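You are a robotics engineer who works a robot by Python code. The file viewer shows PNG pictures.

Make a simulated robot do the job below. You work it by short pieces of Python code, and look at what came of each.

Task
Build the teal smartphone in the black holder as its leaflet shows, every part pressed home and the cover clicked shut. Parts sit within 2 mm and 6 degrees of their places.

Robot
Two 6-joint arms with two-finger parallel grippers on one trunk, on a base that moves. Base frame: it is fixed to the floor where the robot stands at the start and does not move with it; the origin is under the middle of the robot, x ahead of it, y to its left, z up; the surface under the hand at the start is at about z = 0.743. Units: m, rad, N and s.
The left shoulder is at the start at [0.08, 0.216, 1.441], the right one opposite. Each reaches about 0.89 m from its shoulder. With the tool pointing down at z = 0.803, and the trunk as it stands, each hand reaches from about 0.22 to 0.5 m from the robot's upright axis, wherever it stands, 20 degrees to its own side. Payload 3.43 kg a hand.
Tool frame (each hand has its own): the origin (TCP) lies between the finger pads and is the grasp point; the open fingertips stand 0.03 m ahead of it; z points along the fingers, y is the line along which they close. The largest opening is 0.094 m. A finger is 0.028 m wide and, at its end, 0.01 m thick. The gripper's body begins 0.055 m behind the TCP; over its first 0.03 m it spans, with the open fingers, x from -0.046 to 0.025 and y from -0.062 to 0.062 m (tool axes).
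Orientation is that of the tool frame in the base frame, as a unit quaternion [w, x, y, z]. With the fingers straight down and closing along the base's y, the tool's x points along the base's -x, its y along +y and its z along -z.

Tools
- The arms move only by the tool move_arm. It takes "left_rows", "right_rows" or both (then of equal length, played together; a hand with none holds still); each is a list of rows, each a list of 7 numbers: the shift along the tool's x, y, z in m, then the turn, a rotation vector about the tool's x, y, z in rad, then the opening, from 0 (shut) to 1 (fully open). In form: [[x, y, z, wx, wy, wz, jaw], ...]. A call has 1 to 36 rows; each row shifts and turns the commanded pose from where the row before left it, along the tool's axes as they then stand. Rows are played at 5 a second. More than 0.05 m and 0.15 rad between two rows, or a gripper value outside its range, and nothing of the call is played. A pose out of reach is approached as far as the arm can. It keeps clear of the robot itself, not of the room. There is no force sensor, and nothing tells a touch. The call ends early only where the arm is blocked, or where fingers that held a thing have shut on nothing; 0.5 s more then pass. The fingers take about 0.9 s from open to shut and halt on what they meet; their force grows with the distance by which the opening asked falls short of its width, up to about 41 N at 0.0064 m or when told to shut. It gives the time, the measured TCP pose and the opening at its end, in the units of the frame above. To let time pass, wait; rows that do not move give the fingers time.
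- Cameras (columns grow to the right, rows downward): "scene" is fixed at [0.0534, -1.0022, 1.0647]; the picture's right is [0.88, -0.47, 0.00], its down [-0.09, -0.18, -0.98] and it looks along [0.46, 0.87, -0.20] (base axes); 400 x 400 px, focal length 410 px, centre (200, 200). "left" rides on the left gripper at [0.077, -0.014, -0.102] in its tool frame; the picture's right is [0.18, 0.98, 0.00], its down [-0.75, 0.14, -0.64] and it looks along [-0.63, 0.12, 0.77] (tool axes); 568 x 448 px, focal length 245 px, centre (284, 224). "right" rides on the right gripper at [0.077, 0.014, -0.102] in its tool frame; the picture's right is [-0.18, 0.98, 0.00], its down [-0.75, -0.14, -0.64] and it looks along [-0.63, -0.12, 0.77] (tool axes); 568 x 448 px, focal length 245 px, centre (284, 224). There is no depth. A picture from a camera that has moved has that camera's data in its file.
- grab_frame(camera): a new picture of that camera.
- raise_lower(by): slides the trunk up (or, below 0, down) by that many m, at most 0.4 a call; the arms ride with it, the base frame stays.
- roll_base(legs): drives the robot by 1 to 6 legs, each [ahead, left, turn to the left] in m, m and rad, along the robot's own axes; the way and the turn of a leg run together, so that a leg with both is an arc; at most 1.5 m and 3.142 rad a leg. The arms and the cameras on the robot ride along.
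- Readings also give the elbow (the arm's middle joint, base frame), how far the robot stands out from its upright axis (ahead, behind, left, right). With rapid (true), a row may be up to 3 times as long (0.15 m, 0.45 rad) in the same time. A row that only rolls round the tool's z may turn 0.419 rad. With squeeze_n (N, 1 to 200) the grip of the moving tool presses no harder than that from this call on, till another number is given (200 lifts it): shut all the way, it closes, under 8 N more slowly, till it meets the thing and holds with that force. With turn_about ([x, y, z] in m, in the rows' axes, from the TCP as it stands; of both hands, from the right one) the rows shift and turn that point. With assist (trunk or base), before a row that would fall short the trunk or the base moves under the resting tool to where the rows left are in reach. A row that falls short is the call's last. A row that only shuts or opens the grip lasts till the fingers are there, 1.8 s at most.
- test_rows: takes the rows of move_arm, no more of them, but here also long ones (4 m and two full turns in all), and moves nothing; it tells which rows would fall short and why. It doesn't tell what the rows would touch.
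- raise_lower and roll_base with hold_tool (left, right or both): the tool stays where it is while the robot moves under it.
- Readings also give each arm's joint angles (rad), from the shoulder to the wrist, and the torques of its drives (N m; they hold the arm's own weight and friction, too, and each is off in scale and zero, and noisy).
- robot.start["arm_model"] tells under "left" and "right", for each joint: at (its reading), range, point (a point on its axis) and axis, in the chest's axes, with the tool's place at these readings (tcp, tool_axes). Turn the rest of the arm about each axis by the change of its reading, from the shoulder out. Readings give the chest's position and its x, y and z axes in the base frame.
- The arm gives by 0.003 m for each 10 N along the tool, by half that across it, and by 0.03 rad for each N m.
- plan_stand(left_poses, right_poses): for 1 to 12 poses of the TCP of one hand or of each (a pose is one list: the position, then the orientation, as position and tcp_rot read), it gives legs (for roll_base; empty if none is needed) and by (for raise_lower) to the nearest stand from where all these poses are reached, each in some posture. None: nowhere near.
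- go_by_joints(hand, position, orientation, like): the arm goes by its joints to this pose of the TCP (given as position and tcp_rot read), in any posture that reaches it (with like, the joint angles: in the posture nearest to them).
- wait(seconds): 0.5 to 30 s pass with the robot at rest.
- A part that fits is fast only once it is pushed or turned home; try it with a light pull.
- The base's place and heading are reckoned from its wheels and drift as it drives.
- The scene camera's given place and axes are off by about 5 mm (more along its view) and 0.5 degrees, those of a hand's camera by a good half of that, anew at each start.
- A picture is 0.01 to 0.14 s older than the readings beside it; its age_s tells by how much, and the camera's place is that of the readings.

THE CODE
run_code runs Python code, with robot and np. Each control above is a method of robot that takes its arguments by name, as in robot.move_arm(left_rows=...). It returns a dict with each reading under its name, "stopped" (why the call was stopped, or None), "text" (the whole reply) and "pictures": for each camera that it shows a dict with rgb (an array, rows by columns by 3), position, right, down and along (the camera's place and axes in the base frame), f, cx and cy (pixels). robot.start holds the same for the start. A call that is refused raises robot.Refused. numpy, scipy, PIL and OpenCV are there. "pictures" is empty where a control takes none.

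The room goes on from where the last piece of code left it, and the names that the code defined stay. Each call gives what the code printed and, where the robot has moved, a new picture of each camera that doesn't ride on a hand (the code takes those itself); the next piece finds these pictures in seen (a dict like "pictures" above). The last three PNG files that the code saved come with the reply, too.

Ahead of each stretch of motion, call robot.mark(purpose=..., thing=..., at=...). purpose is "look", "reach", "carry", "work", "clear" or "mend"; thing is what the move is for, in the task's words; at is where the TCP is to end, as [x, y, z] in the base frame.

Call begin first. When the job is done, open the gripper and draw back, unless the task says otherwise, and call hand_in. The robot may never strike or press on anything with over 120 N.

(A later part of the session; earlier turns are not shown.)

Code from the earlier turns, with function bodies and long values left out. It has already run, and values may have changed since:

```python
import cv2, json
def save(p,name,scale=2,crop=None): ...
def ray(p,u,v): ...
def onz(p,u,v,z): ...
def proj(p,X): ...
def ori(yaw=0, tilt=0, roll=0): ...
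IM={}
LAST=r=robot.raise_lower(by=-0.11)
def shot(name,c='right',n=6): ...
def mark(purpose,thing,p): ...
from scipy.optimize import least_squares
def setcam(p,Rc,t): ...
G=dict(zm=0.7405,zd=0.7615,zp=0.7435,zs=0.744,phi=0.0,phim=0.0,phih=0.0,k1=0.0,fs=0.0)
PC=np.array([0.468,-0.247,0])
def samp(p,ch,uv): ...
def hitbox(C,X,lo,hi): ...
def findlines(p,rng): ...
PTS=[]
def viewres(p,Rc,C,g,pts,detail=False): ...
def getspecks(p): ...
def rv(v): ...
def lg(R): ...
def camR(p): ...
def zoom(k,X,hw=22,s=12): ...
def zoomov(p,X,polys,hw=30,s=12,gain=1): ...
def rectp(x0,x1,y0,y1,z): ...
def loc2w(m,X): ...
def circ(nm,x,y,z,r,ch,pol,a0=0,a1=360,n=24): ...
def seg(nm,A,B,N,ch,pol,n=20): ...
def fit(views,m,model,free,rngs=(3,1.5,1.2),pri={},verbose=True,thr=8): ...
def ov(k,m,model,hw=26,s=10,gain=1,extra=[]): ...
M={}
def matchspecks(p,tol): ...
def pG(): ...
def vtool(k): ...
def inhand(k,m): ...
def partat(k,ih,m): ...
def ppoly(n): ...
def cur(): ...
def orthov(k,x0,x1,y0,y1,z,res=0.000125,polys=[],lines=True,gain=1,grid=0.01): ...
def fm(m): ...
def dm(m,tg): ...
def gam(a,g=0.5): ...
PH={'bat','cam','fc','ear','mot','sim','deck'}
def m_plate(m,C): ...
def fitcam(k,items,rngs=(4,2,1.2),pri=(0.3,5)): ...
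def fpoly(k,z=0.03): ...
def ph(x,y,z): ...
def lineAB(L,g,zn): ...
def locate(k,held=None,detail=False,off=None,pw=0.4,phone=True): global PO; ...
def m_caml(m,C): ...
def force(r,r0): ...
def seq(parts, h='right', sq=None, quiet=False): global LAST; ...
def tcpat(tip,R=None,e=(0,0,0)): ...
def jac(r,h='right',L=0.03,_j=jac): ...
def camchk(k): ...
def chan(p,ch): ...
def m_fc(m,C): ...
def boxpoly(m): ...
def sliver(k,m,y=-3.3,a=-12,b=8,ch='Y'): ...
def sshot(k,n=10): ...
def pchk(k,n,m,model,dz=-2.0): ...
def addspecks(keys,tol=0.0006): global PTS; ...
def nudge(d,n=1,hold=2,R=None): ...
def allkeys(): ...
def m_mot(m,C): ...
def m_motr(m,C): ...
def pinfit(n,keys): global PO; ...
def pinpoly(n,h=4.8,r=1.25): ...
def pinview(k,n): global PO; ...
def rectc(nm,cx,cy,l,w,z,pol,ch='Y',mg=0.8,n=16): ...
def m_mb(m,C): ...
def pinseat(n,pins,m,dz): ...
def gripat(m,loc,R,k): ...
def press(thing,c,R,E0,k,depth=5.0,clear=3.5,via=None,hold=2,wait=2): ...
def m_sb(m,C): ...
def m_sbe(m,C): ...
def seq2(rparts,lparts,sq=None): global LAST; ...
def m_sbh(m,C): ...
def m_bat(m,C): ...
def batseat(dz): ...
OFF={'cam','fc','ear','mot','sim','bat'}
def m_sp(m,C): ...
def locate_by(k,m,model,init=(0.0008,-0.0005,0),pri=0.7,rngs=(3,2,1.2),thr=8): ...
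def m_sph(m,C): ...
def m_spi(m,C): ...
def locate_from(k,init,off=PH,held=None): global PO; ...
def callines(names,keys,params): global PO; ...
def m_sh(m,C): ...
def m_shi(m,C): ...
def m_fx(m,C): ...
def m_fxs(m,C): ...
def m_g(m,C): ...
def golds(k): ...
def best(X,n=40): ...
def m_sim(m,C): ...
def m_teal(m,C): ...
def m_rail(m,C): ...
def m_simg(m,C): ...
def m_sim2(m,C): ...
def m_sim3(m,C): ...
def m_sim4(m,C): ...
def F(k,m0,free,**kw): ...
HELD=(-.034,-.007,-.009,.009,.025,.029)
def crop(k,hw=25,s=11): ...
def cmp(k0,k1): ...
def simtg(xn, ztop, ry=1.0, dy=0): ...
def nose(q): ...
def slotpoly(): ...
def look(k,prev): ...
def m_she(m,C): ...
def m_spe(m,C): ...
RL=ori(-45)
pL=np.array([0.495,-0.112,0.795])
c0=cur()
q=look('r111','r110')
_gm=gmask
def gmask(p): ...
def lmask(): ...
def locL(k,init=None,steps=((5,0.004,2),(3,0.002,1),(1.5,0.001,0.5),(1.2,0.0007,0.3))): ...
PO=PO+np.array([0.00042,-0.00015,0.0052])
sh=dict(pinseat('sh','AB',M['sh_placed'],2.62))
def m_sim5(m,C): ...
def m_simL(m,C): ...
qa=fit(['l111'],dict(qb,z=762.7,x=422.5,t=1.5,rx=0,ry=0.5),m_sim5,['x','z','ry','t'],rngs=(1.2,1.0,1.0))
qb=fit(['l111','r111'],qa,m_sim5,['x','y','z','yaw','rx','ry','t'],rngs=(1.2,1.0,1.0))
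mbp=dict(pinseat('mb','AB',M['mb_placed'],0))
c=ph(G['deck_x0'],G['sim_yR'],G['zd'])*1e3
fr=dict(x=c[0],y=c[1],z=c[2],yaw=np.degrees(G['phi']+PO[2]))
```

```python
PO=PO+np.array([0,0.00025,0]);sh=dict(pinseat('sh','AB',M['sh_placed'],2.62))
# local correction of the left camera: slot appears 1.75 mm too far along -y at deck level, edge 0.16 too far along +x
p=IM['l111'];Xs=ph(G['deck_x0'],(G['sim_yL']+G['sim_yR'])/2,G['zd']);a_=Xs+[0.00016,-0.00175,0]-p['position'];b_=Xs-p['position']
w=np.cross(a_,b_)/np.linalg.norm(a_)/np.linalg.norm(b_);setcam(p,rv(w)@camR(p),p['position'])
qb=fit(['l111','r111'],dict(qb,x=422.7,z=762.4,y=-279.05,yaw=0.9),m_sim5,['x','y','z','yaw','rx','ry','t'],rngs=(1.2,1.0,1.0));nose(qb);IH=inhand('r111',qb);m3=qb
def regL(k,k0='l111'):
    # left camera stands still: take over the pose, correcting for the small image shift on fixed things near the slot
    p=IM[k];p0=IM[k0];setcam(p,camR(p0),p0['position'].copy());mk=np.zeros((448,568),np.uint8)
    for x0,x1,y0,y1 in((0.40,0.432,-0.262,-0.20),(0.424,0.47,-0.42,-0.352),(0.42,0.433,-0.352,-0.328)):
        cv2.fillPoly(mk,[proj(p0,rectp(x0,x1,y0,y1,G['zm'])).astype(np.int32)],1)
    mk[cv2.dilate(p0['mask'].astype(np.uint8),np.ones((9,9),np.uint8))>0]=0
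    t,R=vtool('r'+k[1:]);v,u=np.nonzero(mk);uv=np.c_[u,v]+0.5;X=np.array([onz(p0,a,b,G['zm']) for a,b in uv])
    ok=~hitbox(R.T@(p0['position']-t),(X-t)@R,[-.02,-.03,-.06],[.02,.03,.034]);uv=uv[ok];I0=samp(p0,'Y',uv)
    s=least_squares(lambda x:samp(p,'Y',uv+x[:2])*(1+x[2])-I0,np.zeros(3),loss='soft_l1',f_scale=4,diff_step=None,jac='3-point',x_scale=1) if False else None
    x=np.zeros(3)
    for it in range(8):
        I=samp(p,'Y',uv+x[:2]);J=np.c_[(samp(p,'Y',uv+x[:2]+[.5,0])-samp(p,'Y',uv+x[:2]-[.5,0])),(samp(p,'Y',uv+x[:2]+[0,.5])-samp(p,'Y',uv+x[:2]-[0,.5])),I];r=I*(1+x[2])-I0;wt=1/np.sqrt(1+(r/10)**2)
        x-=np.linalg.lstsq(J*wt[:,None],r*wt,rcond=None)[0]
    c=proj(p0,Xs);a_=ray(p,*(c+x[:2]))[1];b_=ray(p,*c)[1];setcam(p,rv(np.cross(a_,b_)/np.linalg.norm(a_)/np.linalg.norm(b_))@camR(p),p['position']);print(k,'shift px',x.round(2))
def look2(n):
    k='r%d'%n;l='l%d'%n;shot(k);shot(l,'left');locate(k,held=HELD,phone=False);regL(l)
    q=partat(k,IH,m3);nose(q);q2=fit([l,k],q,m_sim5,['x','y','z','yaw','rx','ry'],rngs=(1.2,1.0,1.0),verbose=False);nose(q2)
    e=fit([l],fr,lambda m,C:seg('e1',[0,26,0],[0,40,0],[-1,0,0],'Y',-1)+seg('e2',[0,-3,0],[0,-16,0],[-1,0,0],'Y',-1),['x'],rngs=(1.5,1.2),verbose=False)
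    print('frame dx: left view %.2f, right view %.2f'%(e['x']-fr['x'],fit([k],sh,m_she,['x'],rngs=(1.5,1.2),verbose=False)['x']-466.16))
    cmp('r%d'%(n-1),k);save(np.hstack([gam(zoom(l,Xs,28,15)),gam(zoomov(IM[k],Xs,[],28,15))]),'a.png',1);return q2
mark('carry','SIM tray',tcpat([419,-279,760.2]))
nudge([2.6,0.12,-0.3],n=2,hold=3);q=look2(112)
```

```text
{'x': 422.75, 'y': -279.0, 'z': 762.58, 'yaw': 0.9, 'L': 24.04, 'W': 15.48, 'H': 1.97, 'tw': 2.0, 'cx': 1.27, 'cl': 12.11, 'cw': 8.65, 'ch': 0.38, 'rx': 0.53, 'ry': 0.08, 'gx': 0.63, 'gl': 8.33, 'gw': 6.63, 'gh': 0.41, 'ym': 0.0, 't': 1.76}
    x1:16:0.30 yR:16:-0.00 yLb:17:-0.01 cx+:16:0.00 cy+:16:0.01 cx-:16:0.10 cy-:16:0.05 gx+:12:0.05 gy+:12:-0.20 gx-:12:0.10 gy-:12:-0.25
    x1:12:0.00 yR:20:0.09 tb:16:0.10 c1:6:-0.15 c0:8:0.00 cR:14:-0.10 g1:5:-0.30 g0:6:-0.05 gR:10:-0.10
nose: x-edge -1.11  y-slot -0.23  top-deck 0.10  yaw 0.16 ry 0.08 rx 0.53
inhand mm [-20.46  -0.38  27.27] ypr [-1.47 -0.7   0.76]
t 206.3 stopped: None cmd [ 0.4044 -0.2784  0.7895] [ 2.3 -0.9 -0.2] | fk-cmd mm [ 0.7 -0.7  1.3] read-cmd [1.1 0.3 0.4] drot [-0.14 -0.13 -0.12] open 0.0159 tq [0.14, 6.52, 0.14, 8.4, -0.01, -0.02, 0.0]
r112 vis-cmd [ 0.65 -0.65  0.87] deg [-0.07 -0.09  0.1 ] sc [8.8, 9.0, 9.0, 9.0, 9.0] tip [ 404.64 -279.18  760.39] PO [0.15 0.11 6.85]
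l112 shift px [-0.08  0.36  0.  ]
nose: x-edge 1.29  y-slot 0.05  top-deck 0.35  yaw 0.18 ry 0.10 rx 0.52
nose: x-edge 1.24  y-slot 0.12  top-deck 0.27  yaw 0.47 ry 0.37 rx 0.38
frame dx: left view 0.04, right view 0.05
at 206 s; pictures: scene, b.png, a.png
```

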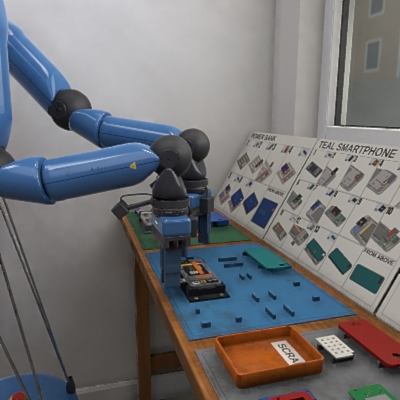

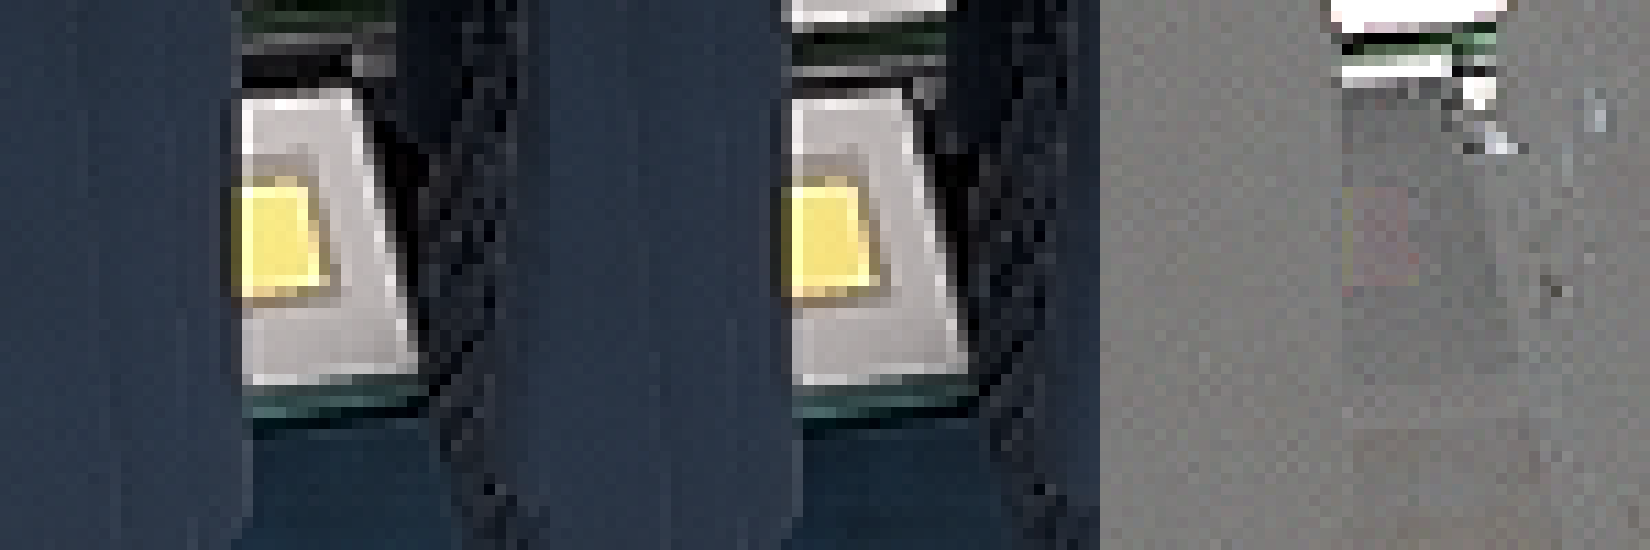

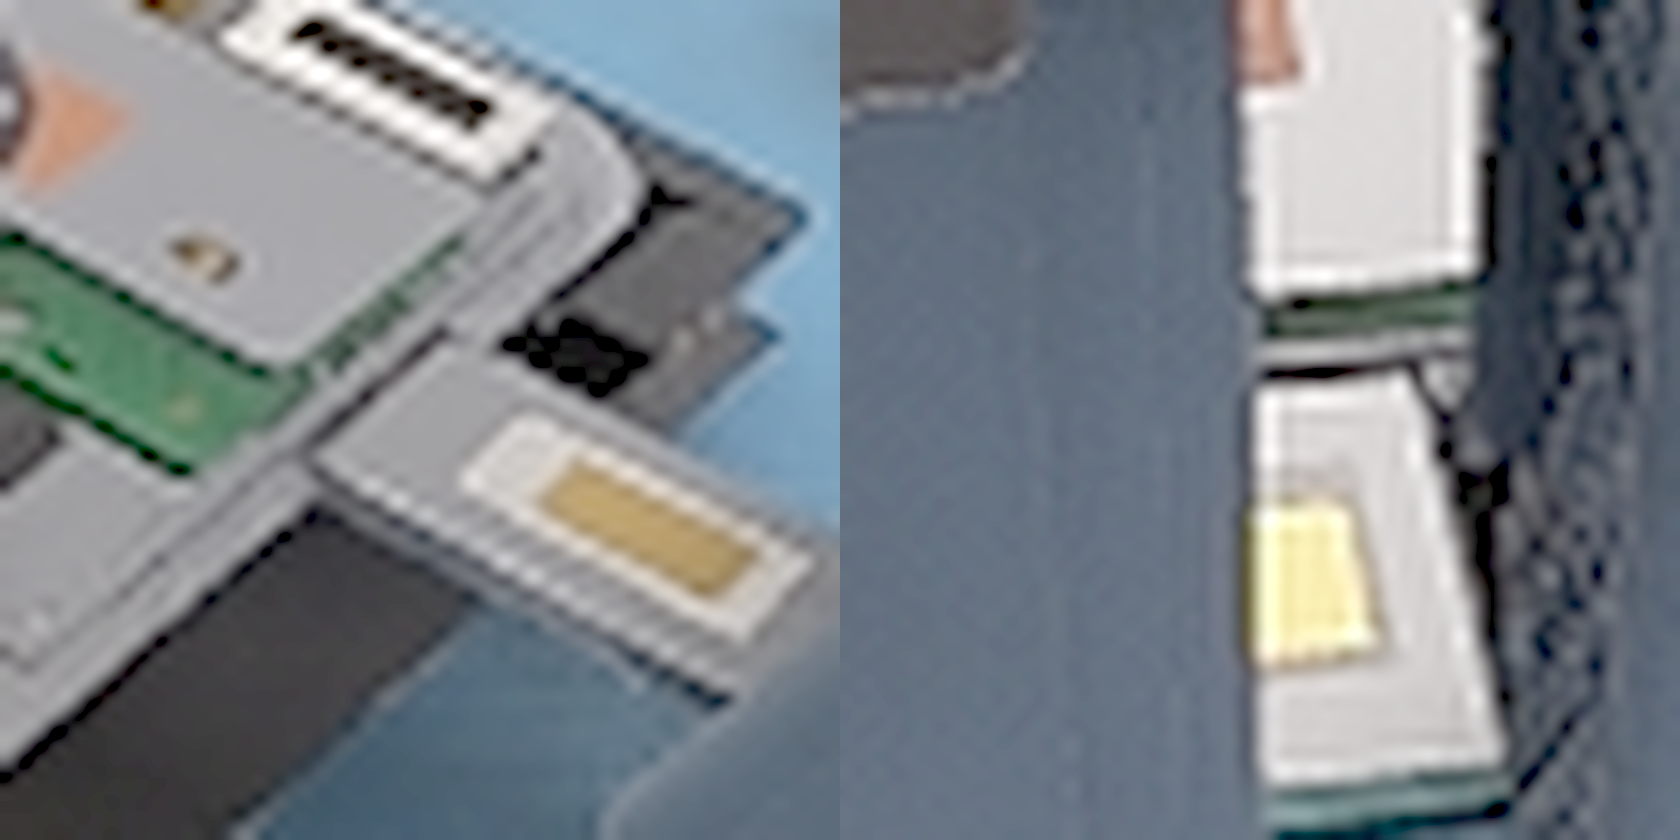

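```python
nudge([0.6,-0.05,-0.3],n=1,hold=3,R=ori(2.2,-1.7,-0.3));q=look2(113)
```

```text
t 207.2 stopped: None cmd [ 0.405  -0.2784  0.7892] [ 2.2 -1.7 -0.3] | fk-cmd mm [-0.1 -0.5  0.3] read-cmd [1.  0.4 0.2] drot [-0.2   0.09  0.09] open 0.0159 tq [-0.02, 6.71, 0.08, 8.19, -0.01, -0.02, -0.01]
r113 vis-cmd [ 0.41 -0.5   0.61] deg [-0.12  0.03  0.14] sc [7.9, 8.0, 7.9, 8.0, 8.0] tip [ 404.52 -279.2   759.84] PO [0.15 0.11 6.85]
l113 shift px [-0.03  0.27  0.01]
nose: x-edge 1.23  y-slot 0.02  top-deck -0.72  yaw 0.12 ry 1.02 rx 0.30
nose: x-edge 1.27  y-slot 0.04  top-deck -0.80  yaw 0.33 ry 1.00 rx 0.59
frame dx: left view 0.06, right view -0.13
at 207 s; pictures: scene, b.png, a.png
```

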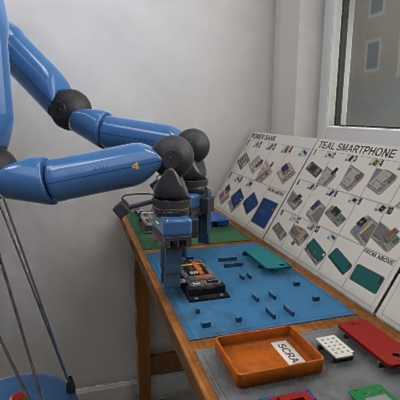

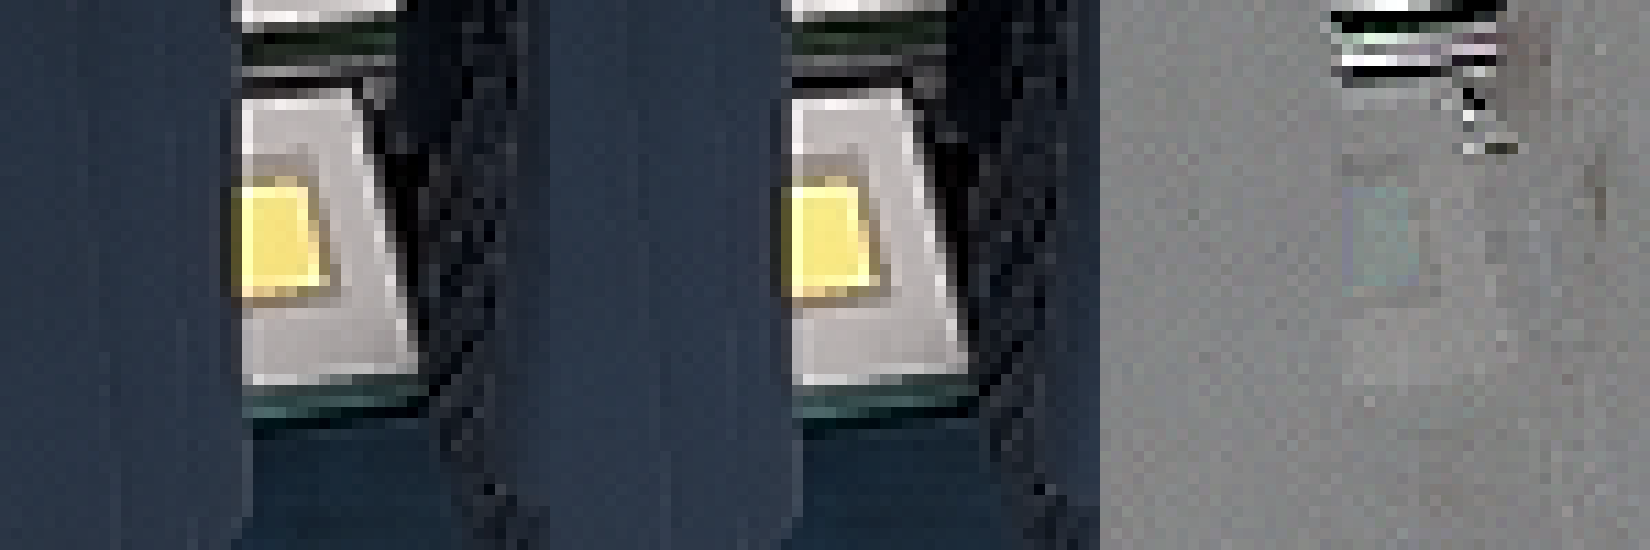

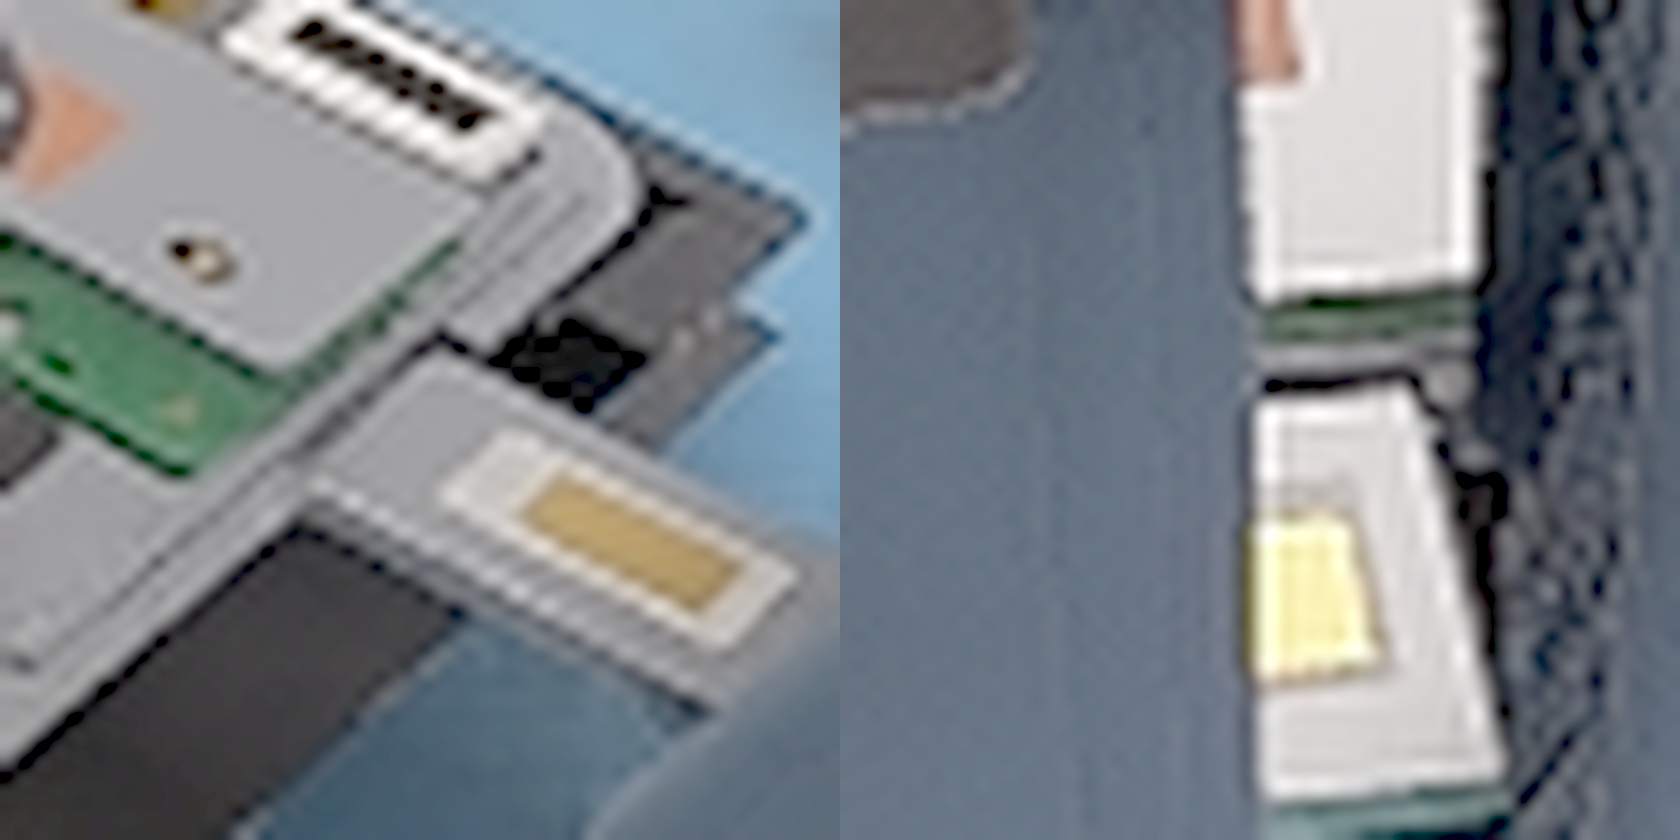

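```python
_L=m_simL;_4=m_sim4
def m_sim5(m,C):
    # only what is still outside the slot
    xe=(ph(G['deck_x0'],-0.278,0)[0]*1e3)-m['x']+(0.5 if C[1]>-0.2 else 1.5);o=[]
    for nm,X,N,ch,pol in (_L(m,C) if C[1]>-0.2 else _4(m,C)):
        k=X[:,0]<xe-(1.5 if nm[0]=='y' else 0)
        if nm in m_sim5.keep: k=m_sim5.keep[nm].get(C[1]>-0.2,k)
        m_sim5.keep.setdefault(nm,{})[C[1]>-0.2]=k
        if k.sum()>3:o.append((nm,X[k],N[k],ch,pol))
    return o
m_sim5.keep={}
nudge([5.5,0.05,0],n=3,hold=2);q=look2(114)
```

```text
t 208.3 stopped: None cmd [ 0.4105 -0.2784  0.7892] [ 2.2 -1.7 -0.3] | fk-cmd mm [ 0.6 -0.7  0.4] read-cmd [ 1.3  0.5 -0.5] drot [-0.18 -0.02  0.09] open 0.0159 tq [0.07, 6.24, 0.16, 8.31, -0.06, 0.01, 0.01]
r114 vis-cmd [ 0.73 -1.08  0.32] deg [-0.14  0.01  0.15] sc [8.3, 8.2, 8.3, 8.3] tip [ 410.35 -279.75  759.55] PO [0.15 0.11 6.85]
l114 shift px [-0.11  0.38 -0.01]
nose: x-edge 7.05  y-slot -0.60  top-deck -1.01  yaw 0.13 ry 1.01 rx 0.28
nose: x-edge 7.08  y-slot -0.46  top-deck -0.93  yaw 0.71 ry 0.81 rx 1.15
frame dx: left view -0.01, right view -0.23
at 208 s; pictures: scene, b.png, a.png
```

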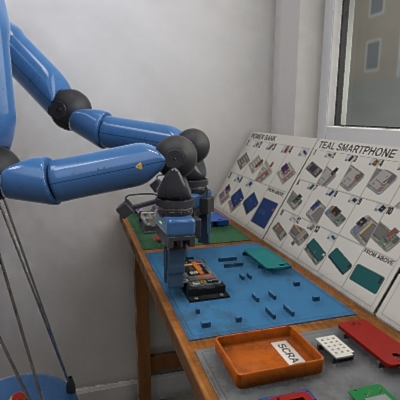

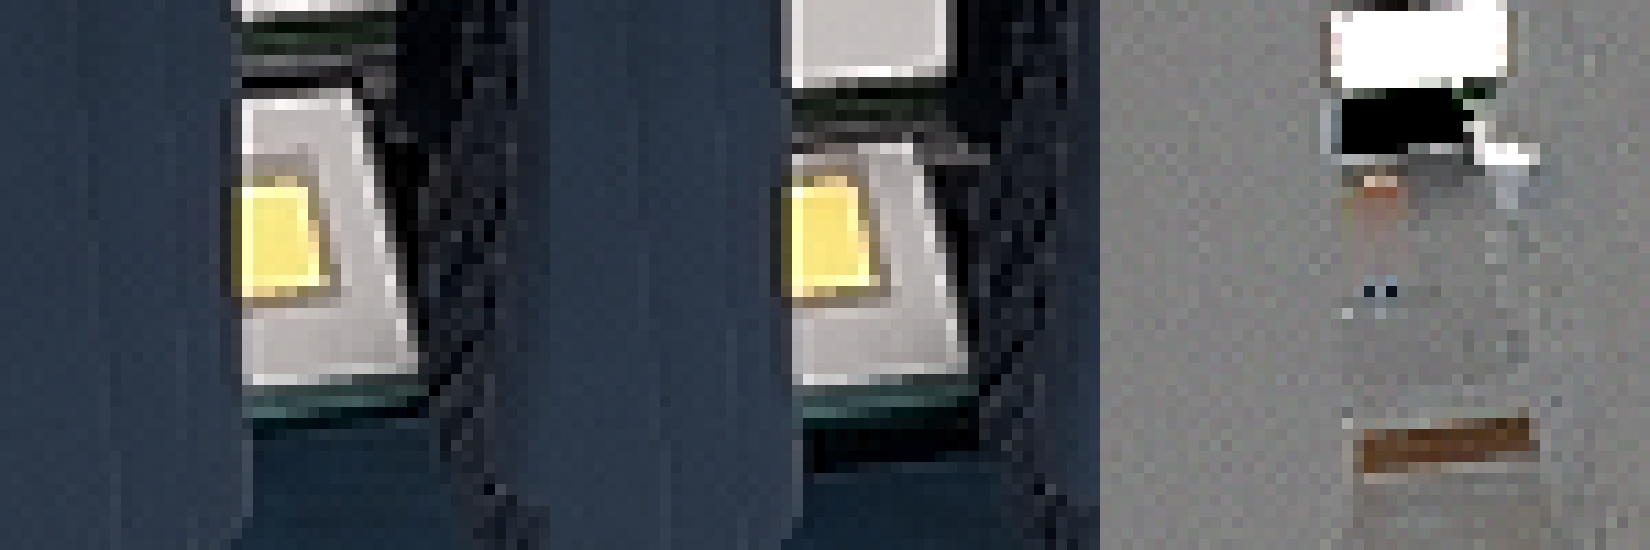

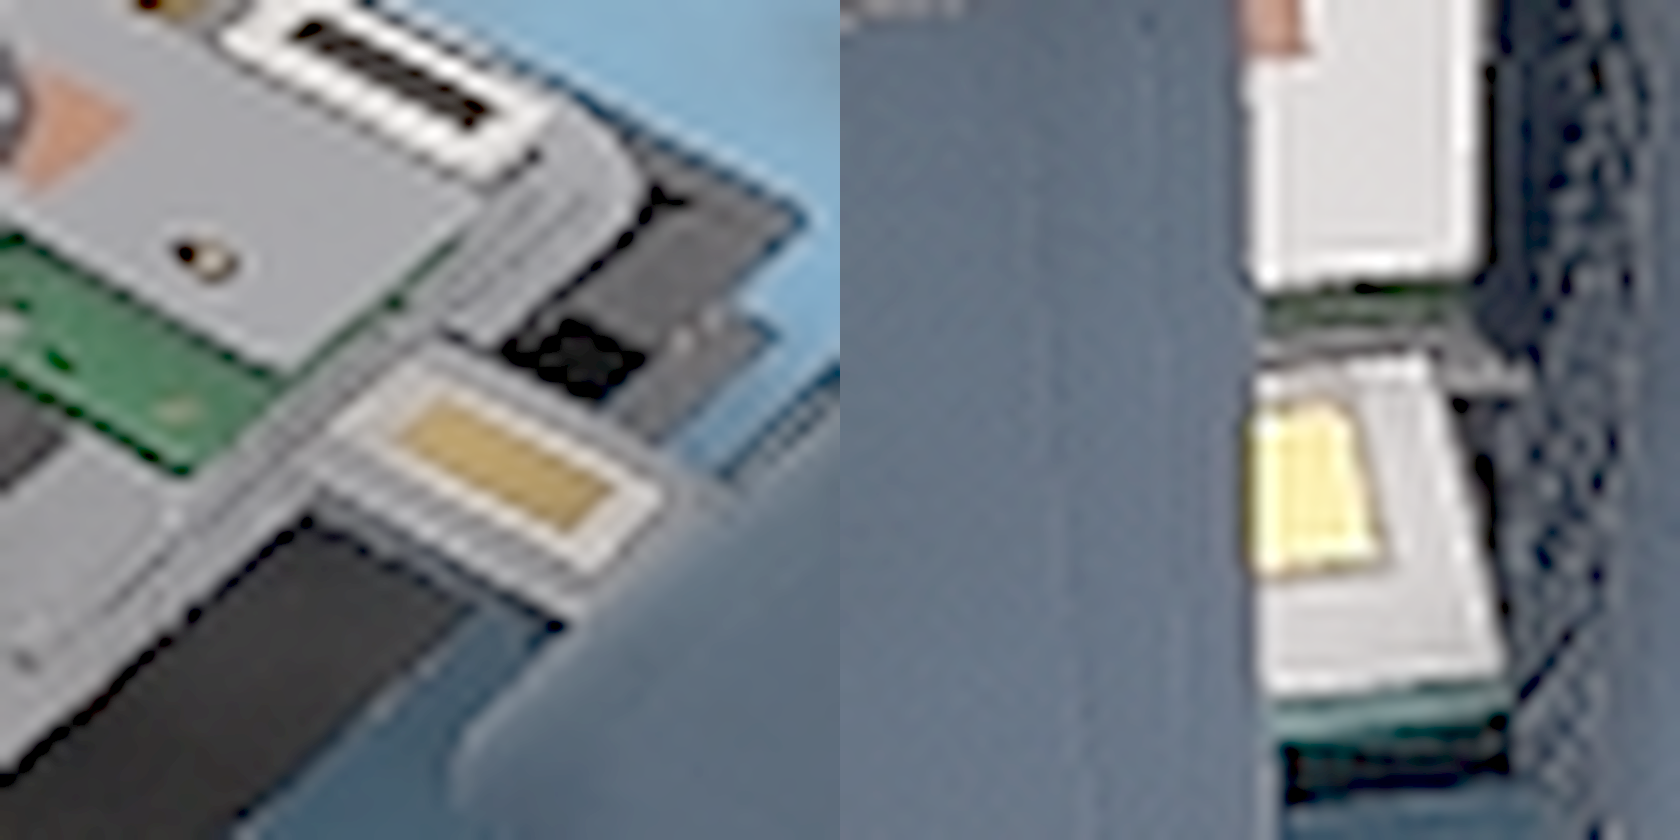

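```python
nudge([5.8,0.3,0.15],n=3,hold=1);m_sim5.keep={};q=look2(115)
```

```text
t 209.2 stopped: None cmd [ 0.4163 -0.2781  0.7894] [ 2.2 -1.7 -0.3] | fk-cmd mm [ 0.4 -0.7 -0.2] read-cmd [ 0.9 -2.1 -0.5] drot [-0.2   0.09  0.09] open 0.0159 tq [-0.29, 7.02, 0.14, 8.2, 0.11, -0.03, 0.01]
r115 vis-cmd [ 0.71 -0.76  0.04] deg [-0.18  0.11  0.12] sc [6.9, 6.9, 6.9, 6.9] tip [ 416.08 -279.15  759.42] PO [0.15 0.11 6.85]
l115 shift px [ 0.15  0.41 -0.01]
nose: x-edge 12.79  y-slot -0.09  top-deck -1.19  yaw 0.10 ry 1.10 rx 0.24
nose: x-edge 12.74  y-slot 0.19  top-deck -0.83  yaw 1.01 ry 0.21 rx 1.23
frame dx: left view -0.02, right view -0.15
at 209 s; pictures: scene, b.png, a.png
```

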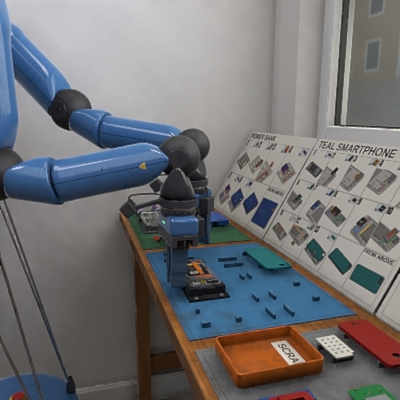

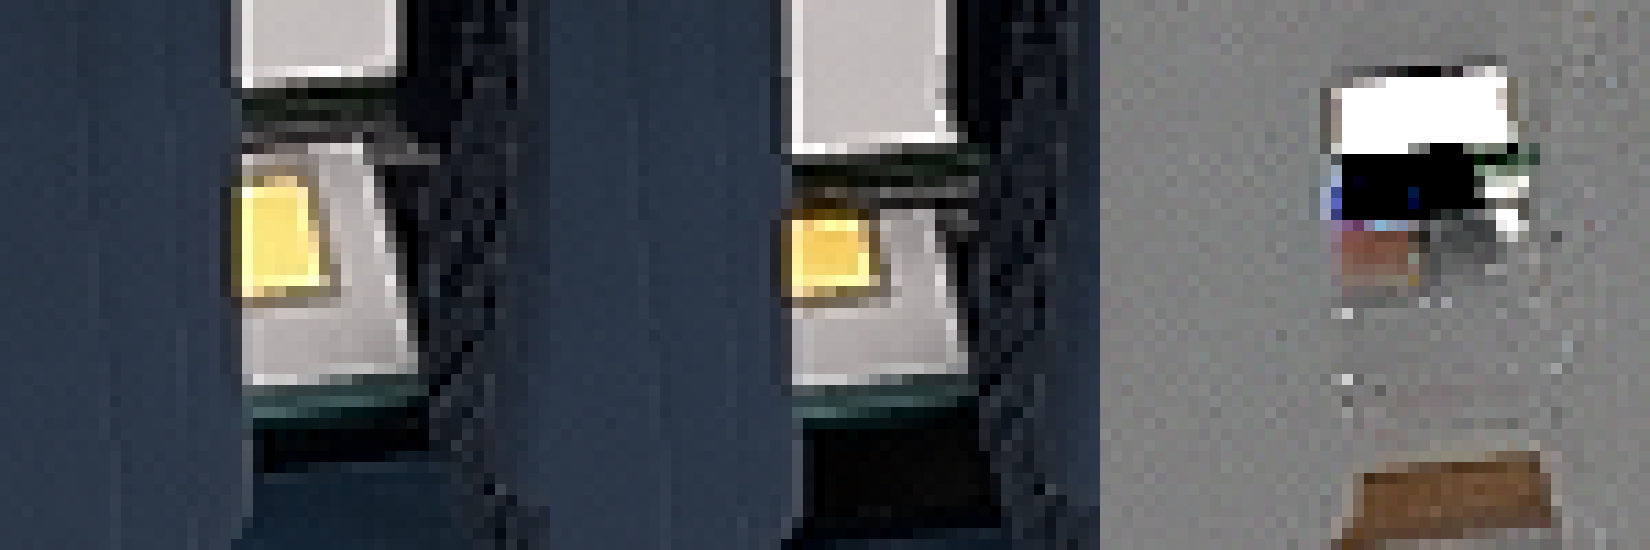

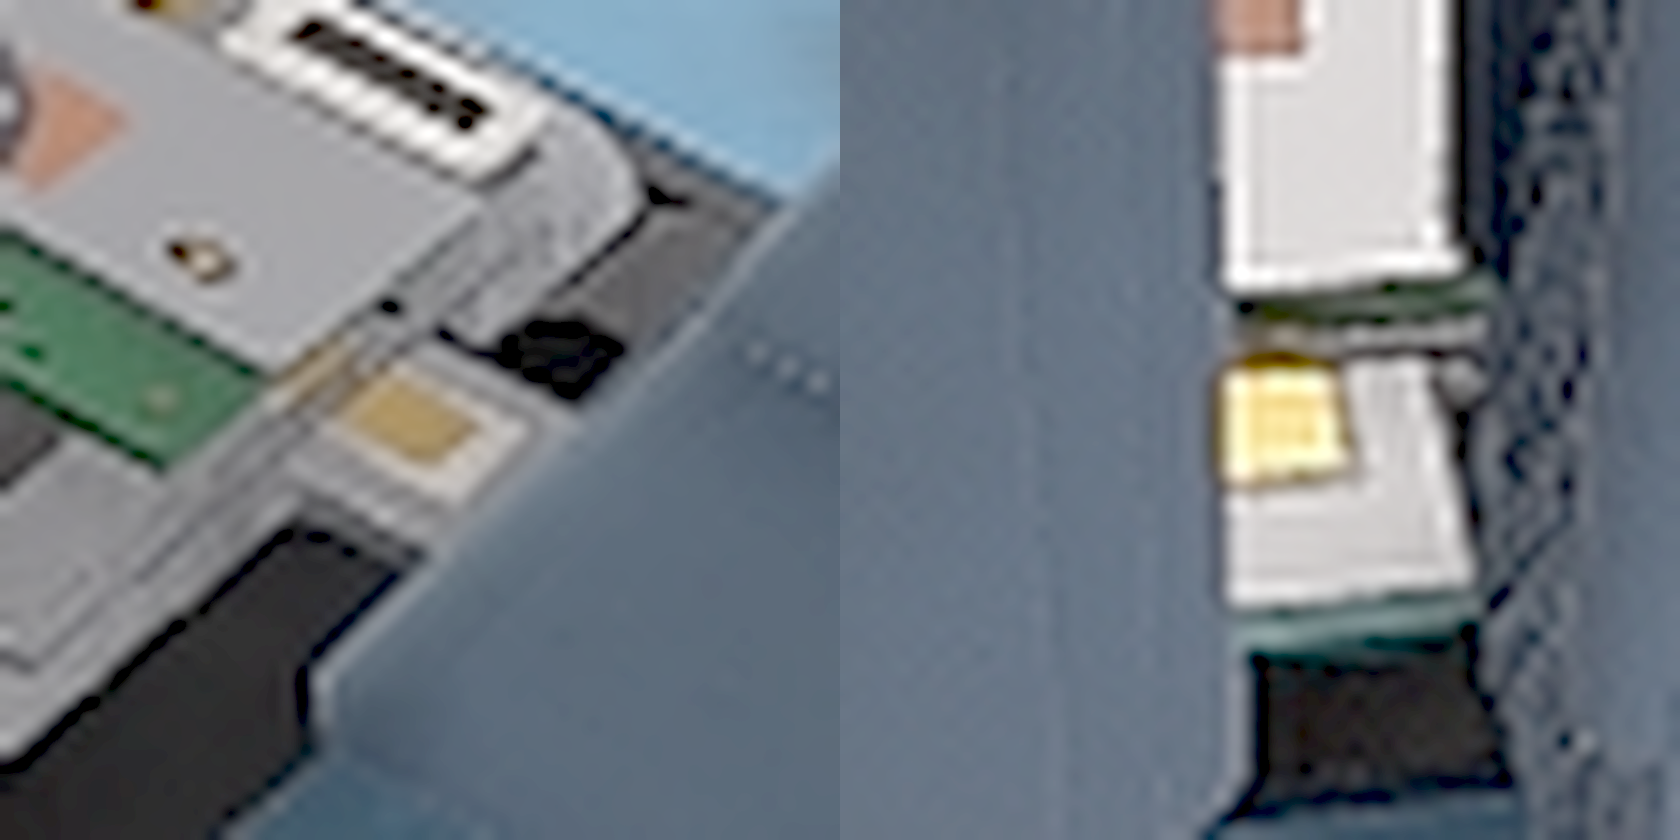

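```python
save(np.vstack([np.hstack([gam(orthov(k,0.425,0.46,-0.315,-0.235,G['zd']+0.0012,res=0.0001,lines=False,grid=0.005)) for k in ks]) for ks in(('l111','l113'),('l114','l115'))]),'a.png',1)
save(np.vstack([np.hstack([gam(orthov(k,0.425,0.46,-0.25,-0.17,G['zd']+0.0012,res=0.0001,lines=False,grid=0.005)) for k in ks]) for ks in(('l111','l113'),('l114','l115'))]),'b.png',1)
save(np.vstack([orthov(k,0.425,0.465,-0.30,-0.17,0.766,res=0.0001,lines=False) for k in('r113','r114','r115')]),'c.png',1)
```

```text
at 209 s; pictures: a.png, b.png, c.png
```

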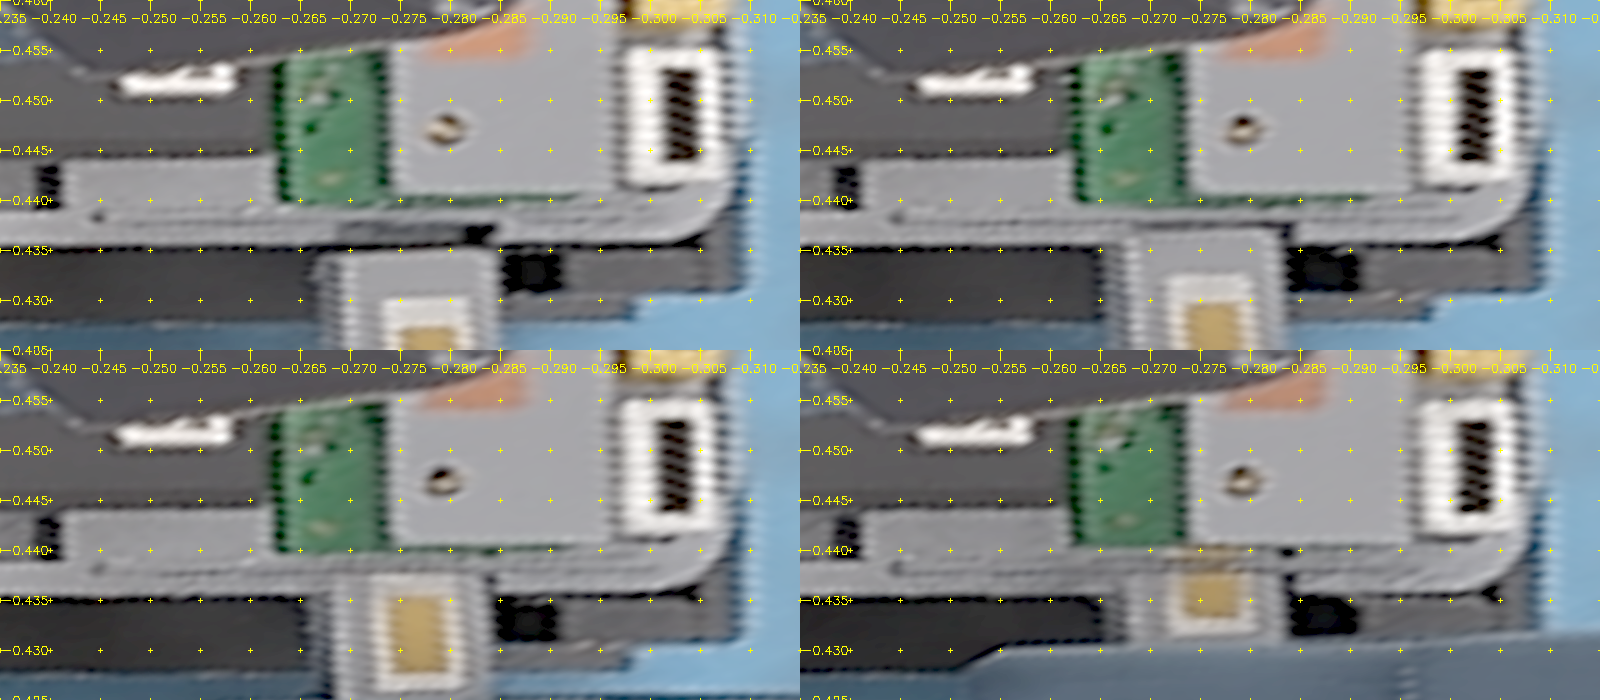

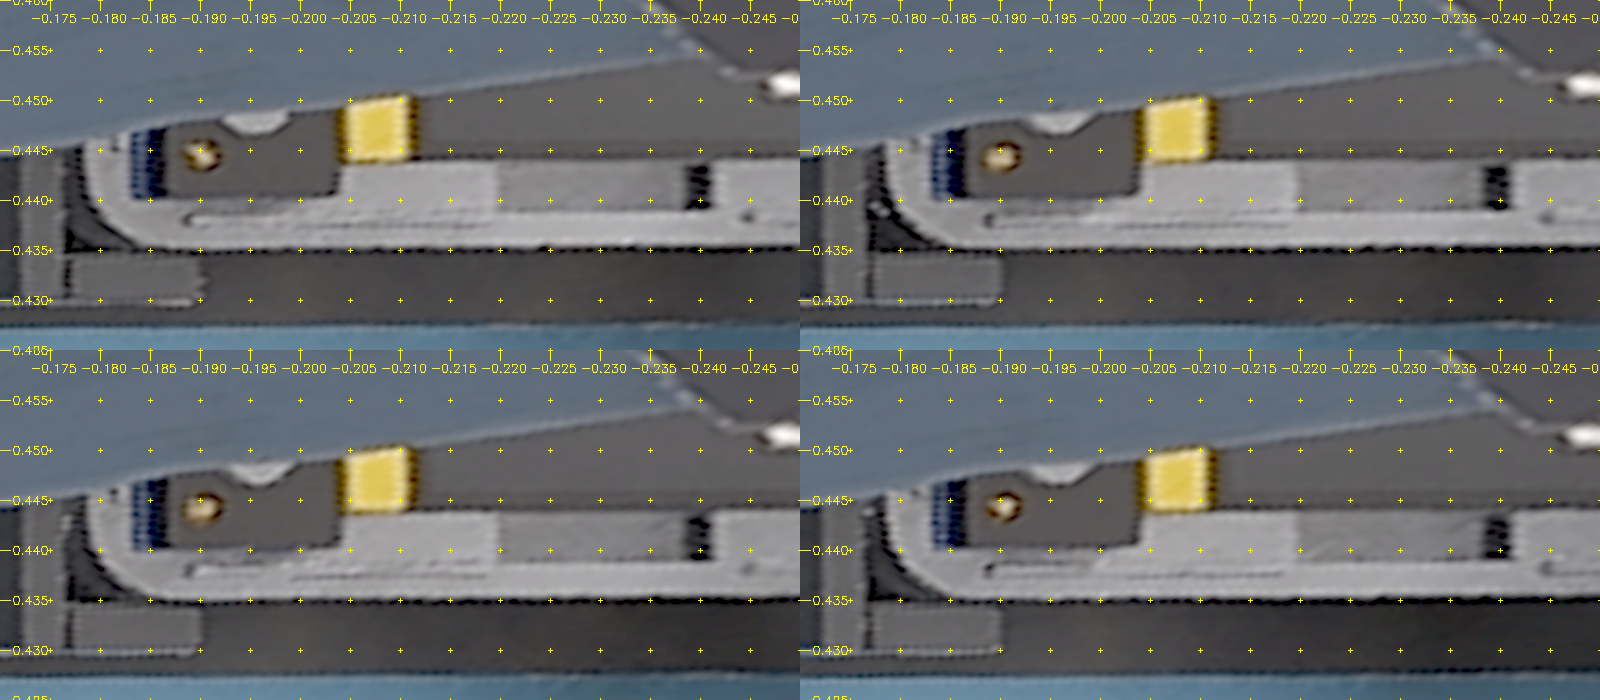

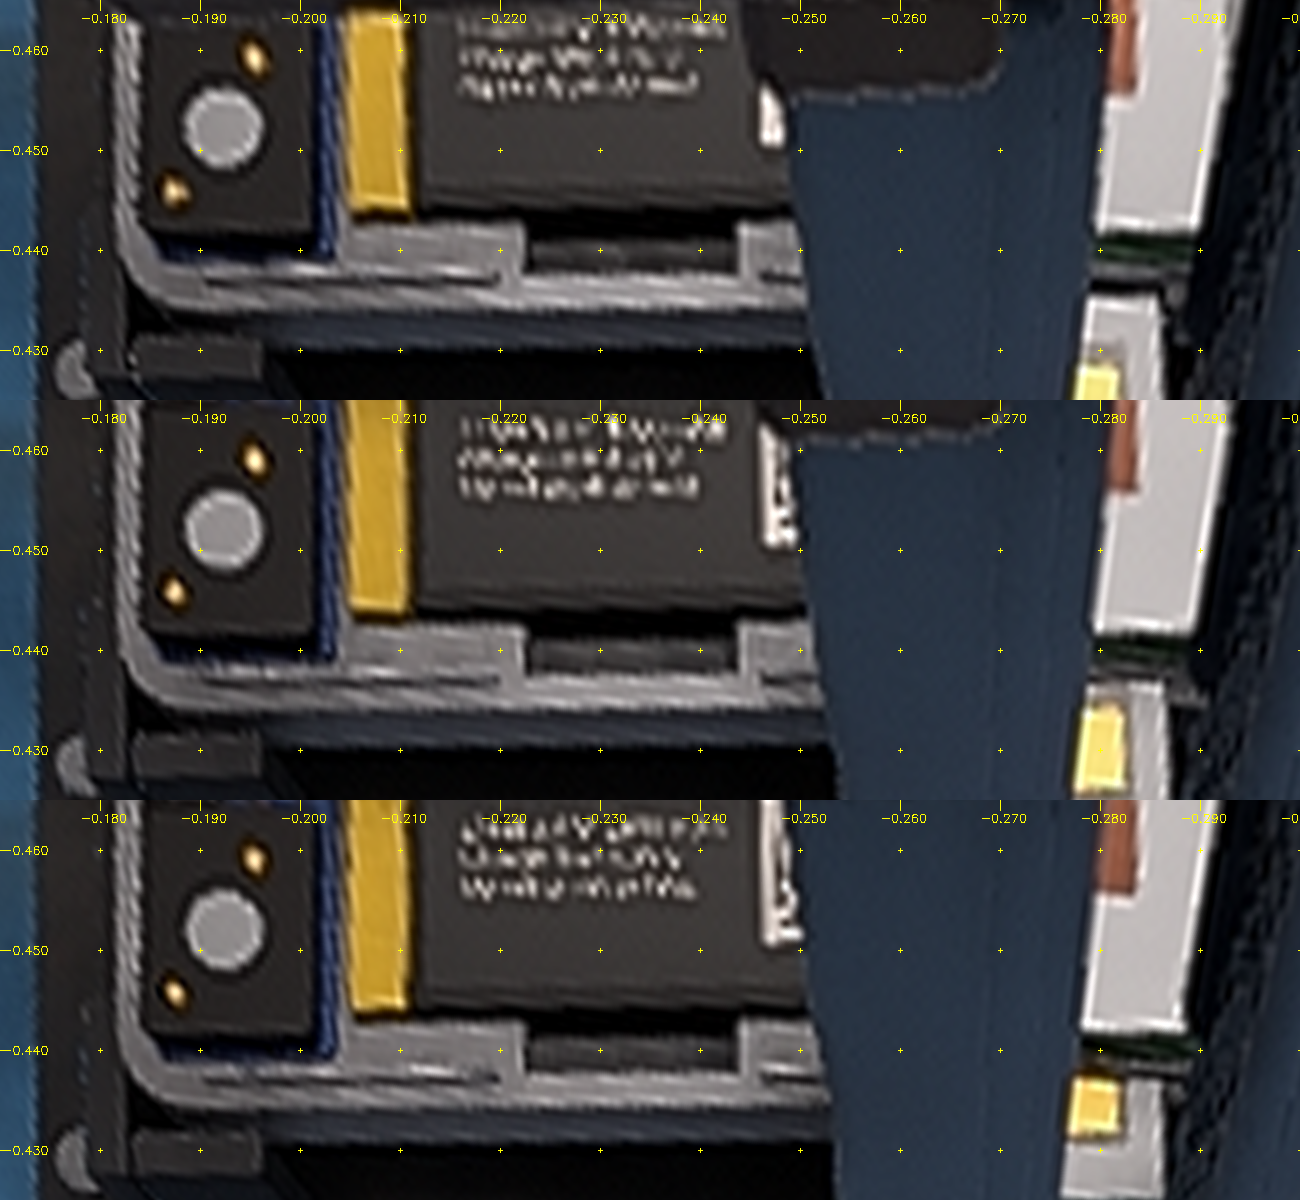

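```python
RP=ori(np.degrees(G['phi']+PO[2]),0,0);E0=np.array([0.0006,-0.0006,0.0004])
def pushat(dx,z=761.0): # finger's front face dx mm inside the frame's edge
    return tcpat(ph(G['deck_x0']+(dx-14)*1e-3,(G['sim_yL']+G['sim_yR'])/2+0.0003,z*1e-3)*1e3,RP,E0)
c0=cur();mark('clear','SIM tray',pushat(-14))
seq([([(None,None,0.0195)],dict(n=1)),([(pushat(-14),RP,None)],dict(n=2)),2],sq=20)
shot('r116');shot('l116','left');locate('r116',held=HELD,phone=False);regL('l116')
save(np.hstack([gam(zoom('l116',Xs,28,15)),gam(zoomov(IM['r116'],Xs,[],28,15))]),'a.png',1)
save(gam(orthov('l116',0.41,0.46,-0.315,-0.235,G['zd']-0.0005,res=0.0001,lines=False,grid=0.005)),'b.png',1)
```

```text
t 210.7 stopped: None cmd [ 0.4073 -0.2781  0.7906] [ 0.7 -0.   0. ] | fk-cmd mm [ 0.6 -0.6  0.8] read-cmd [ 1.4  0.  -0. ] drot [ 0.11  0.01 -0.07] open 0.0199 tq [0.07, 6.71, 0.02, 8.48, 0.01, -0.12, 0.0]
r116 vis-cmd [ 0.65 -0.92  0.79] deg [ 0.02 -0.03  0.07] sc [8.0, 7.8, 7.8, 7.8, 7.9] tip [ 407.94 -278.96  761.39] PO [0.15 0.11 6.85]
l116 shift px [-0.    0.28 -0.01]
at 211 s; pictures: scene, a.png, b.png
```

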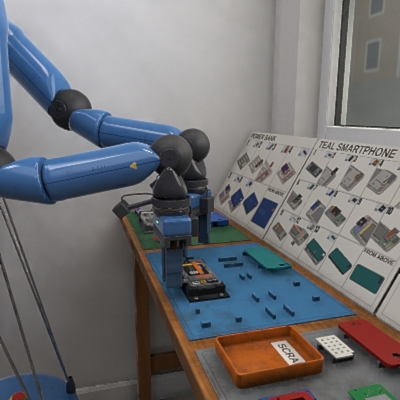

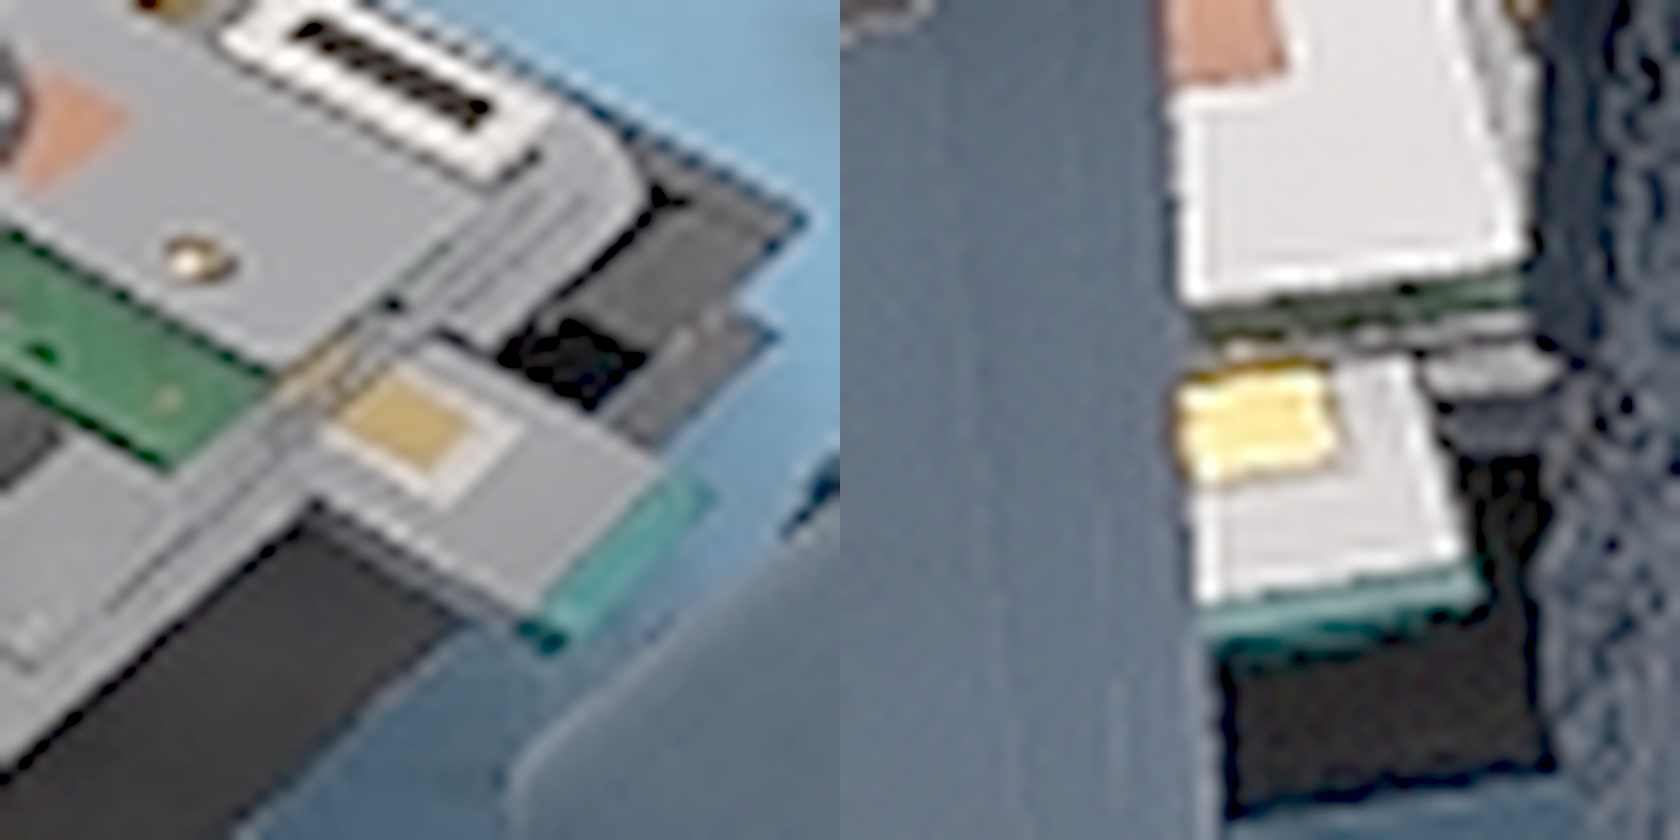

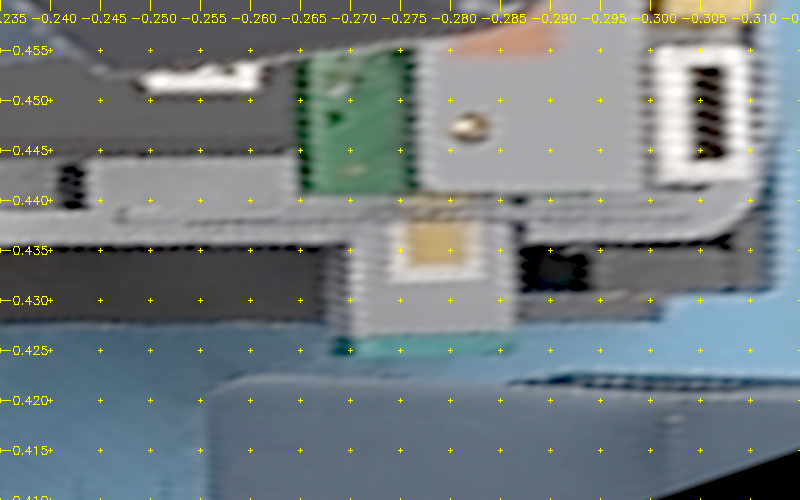

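```python
mark('work','SIM tray',pushat(0));r0=LAST
seq([([(None,None,0)],dict(n=1)),([(pushat(-0.3,760.7),None,None)],dict(n=5)),2],sq=20);print(force(LAST,r0))
def look3(n):
    k='r%d'%n;l='l%d'%n;shot(k);shot(l,'left');locate(k,held=HELD,phone=False);regL(l)
    save(gam(zoom(l,Xs,36,12)),'a.png',1)
    save(np.vstack([gam(orthov(kk,0.42,0.46,-0.315,-0.175,G['zd']-0.0005,res=0.0001,lines=False,grid=0.005)) for kk in('l%d'%(n-1),l)]),'b.png',1)
look3(117)
```

```text
t 213.7 stopped: None cmd [ 0.421  -0.2779  0.7903] [ 0.7 -0.   0. ] | fk-cmd mm [ 0.1 -0.5  0.6] read-cmd [-0.  -0.3 -0. ] drot [-0.04  0.34 -0.07] open 0.0 tq [-0.58, 9.22, 0.11, 8.62, 0.28, 0.83, 0.03]
[-4.4 -0.1  1.5]
r117 vis-cmd [-0.71 -0.6   0.44] deg [ 0.01  0.2  -0.01] sc [7.8, 7.9, 7.8, 7.8] tip [ 420.16 -278.46  760.74] PO [0.15 0.11 6.85]
l117 shift px [ 0.78  0.67 -0.05]
at 214 s; pictures: scene, a.png, b.png
```

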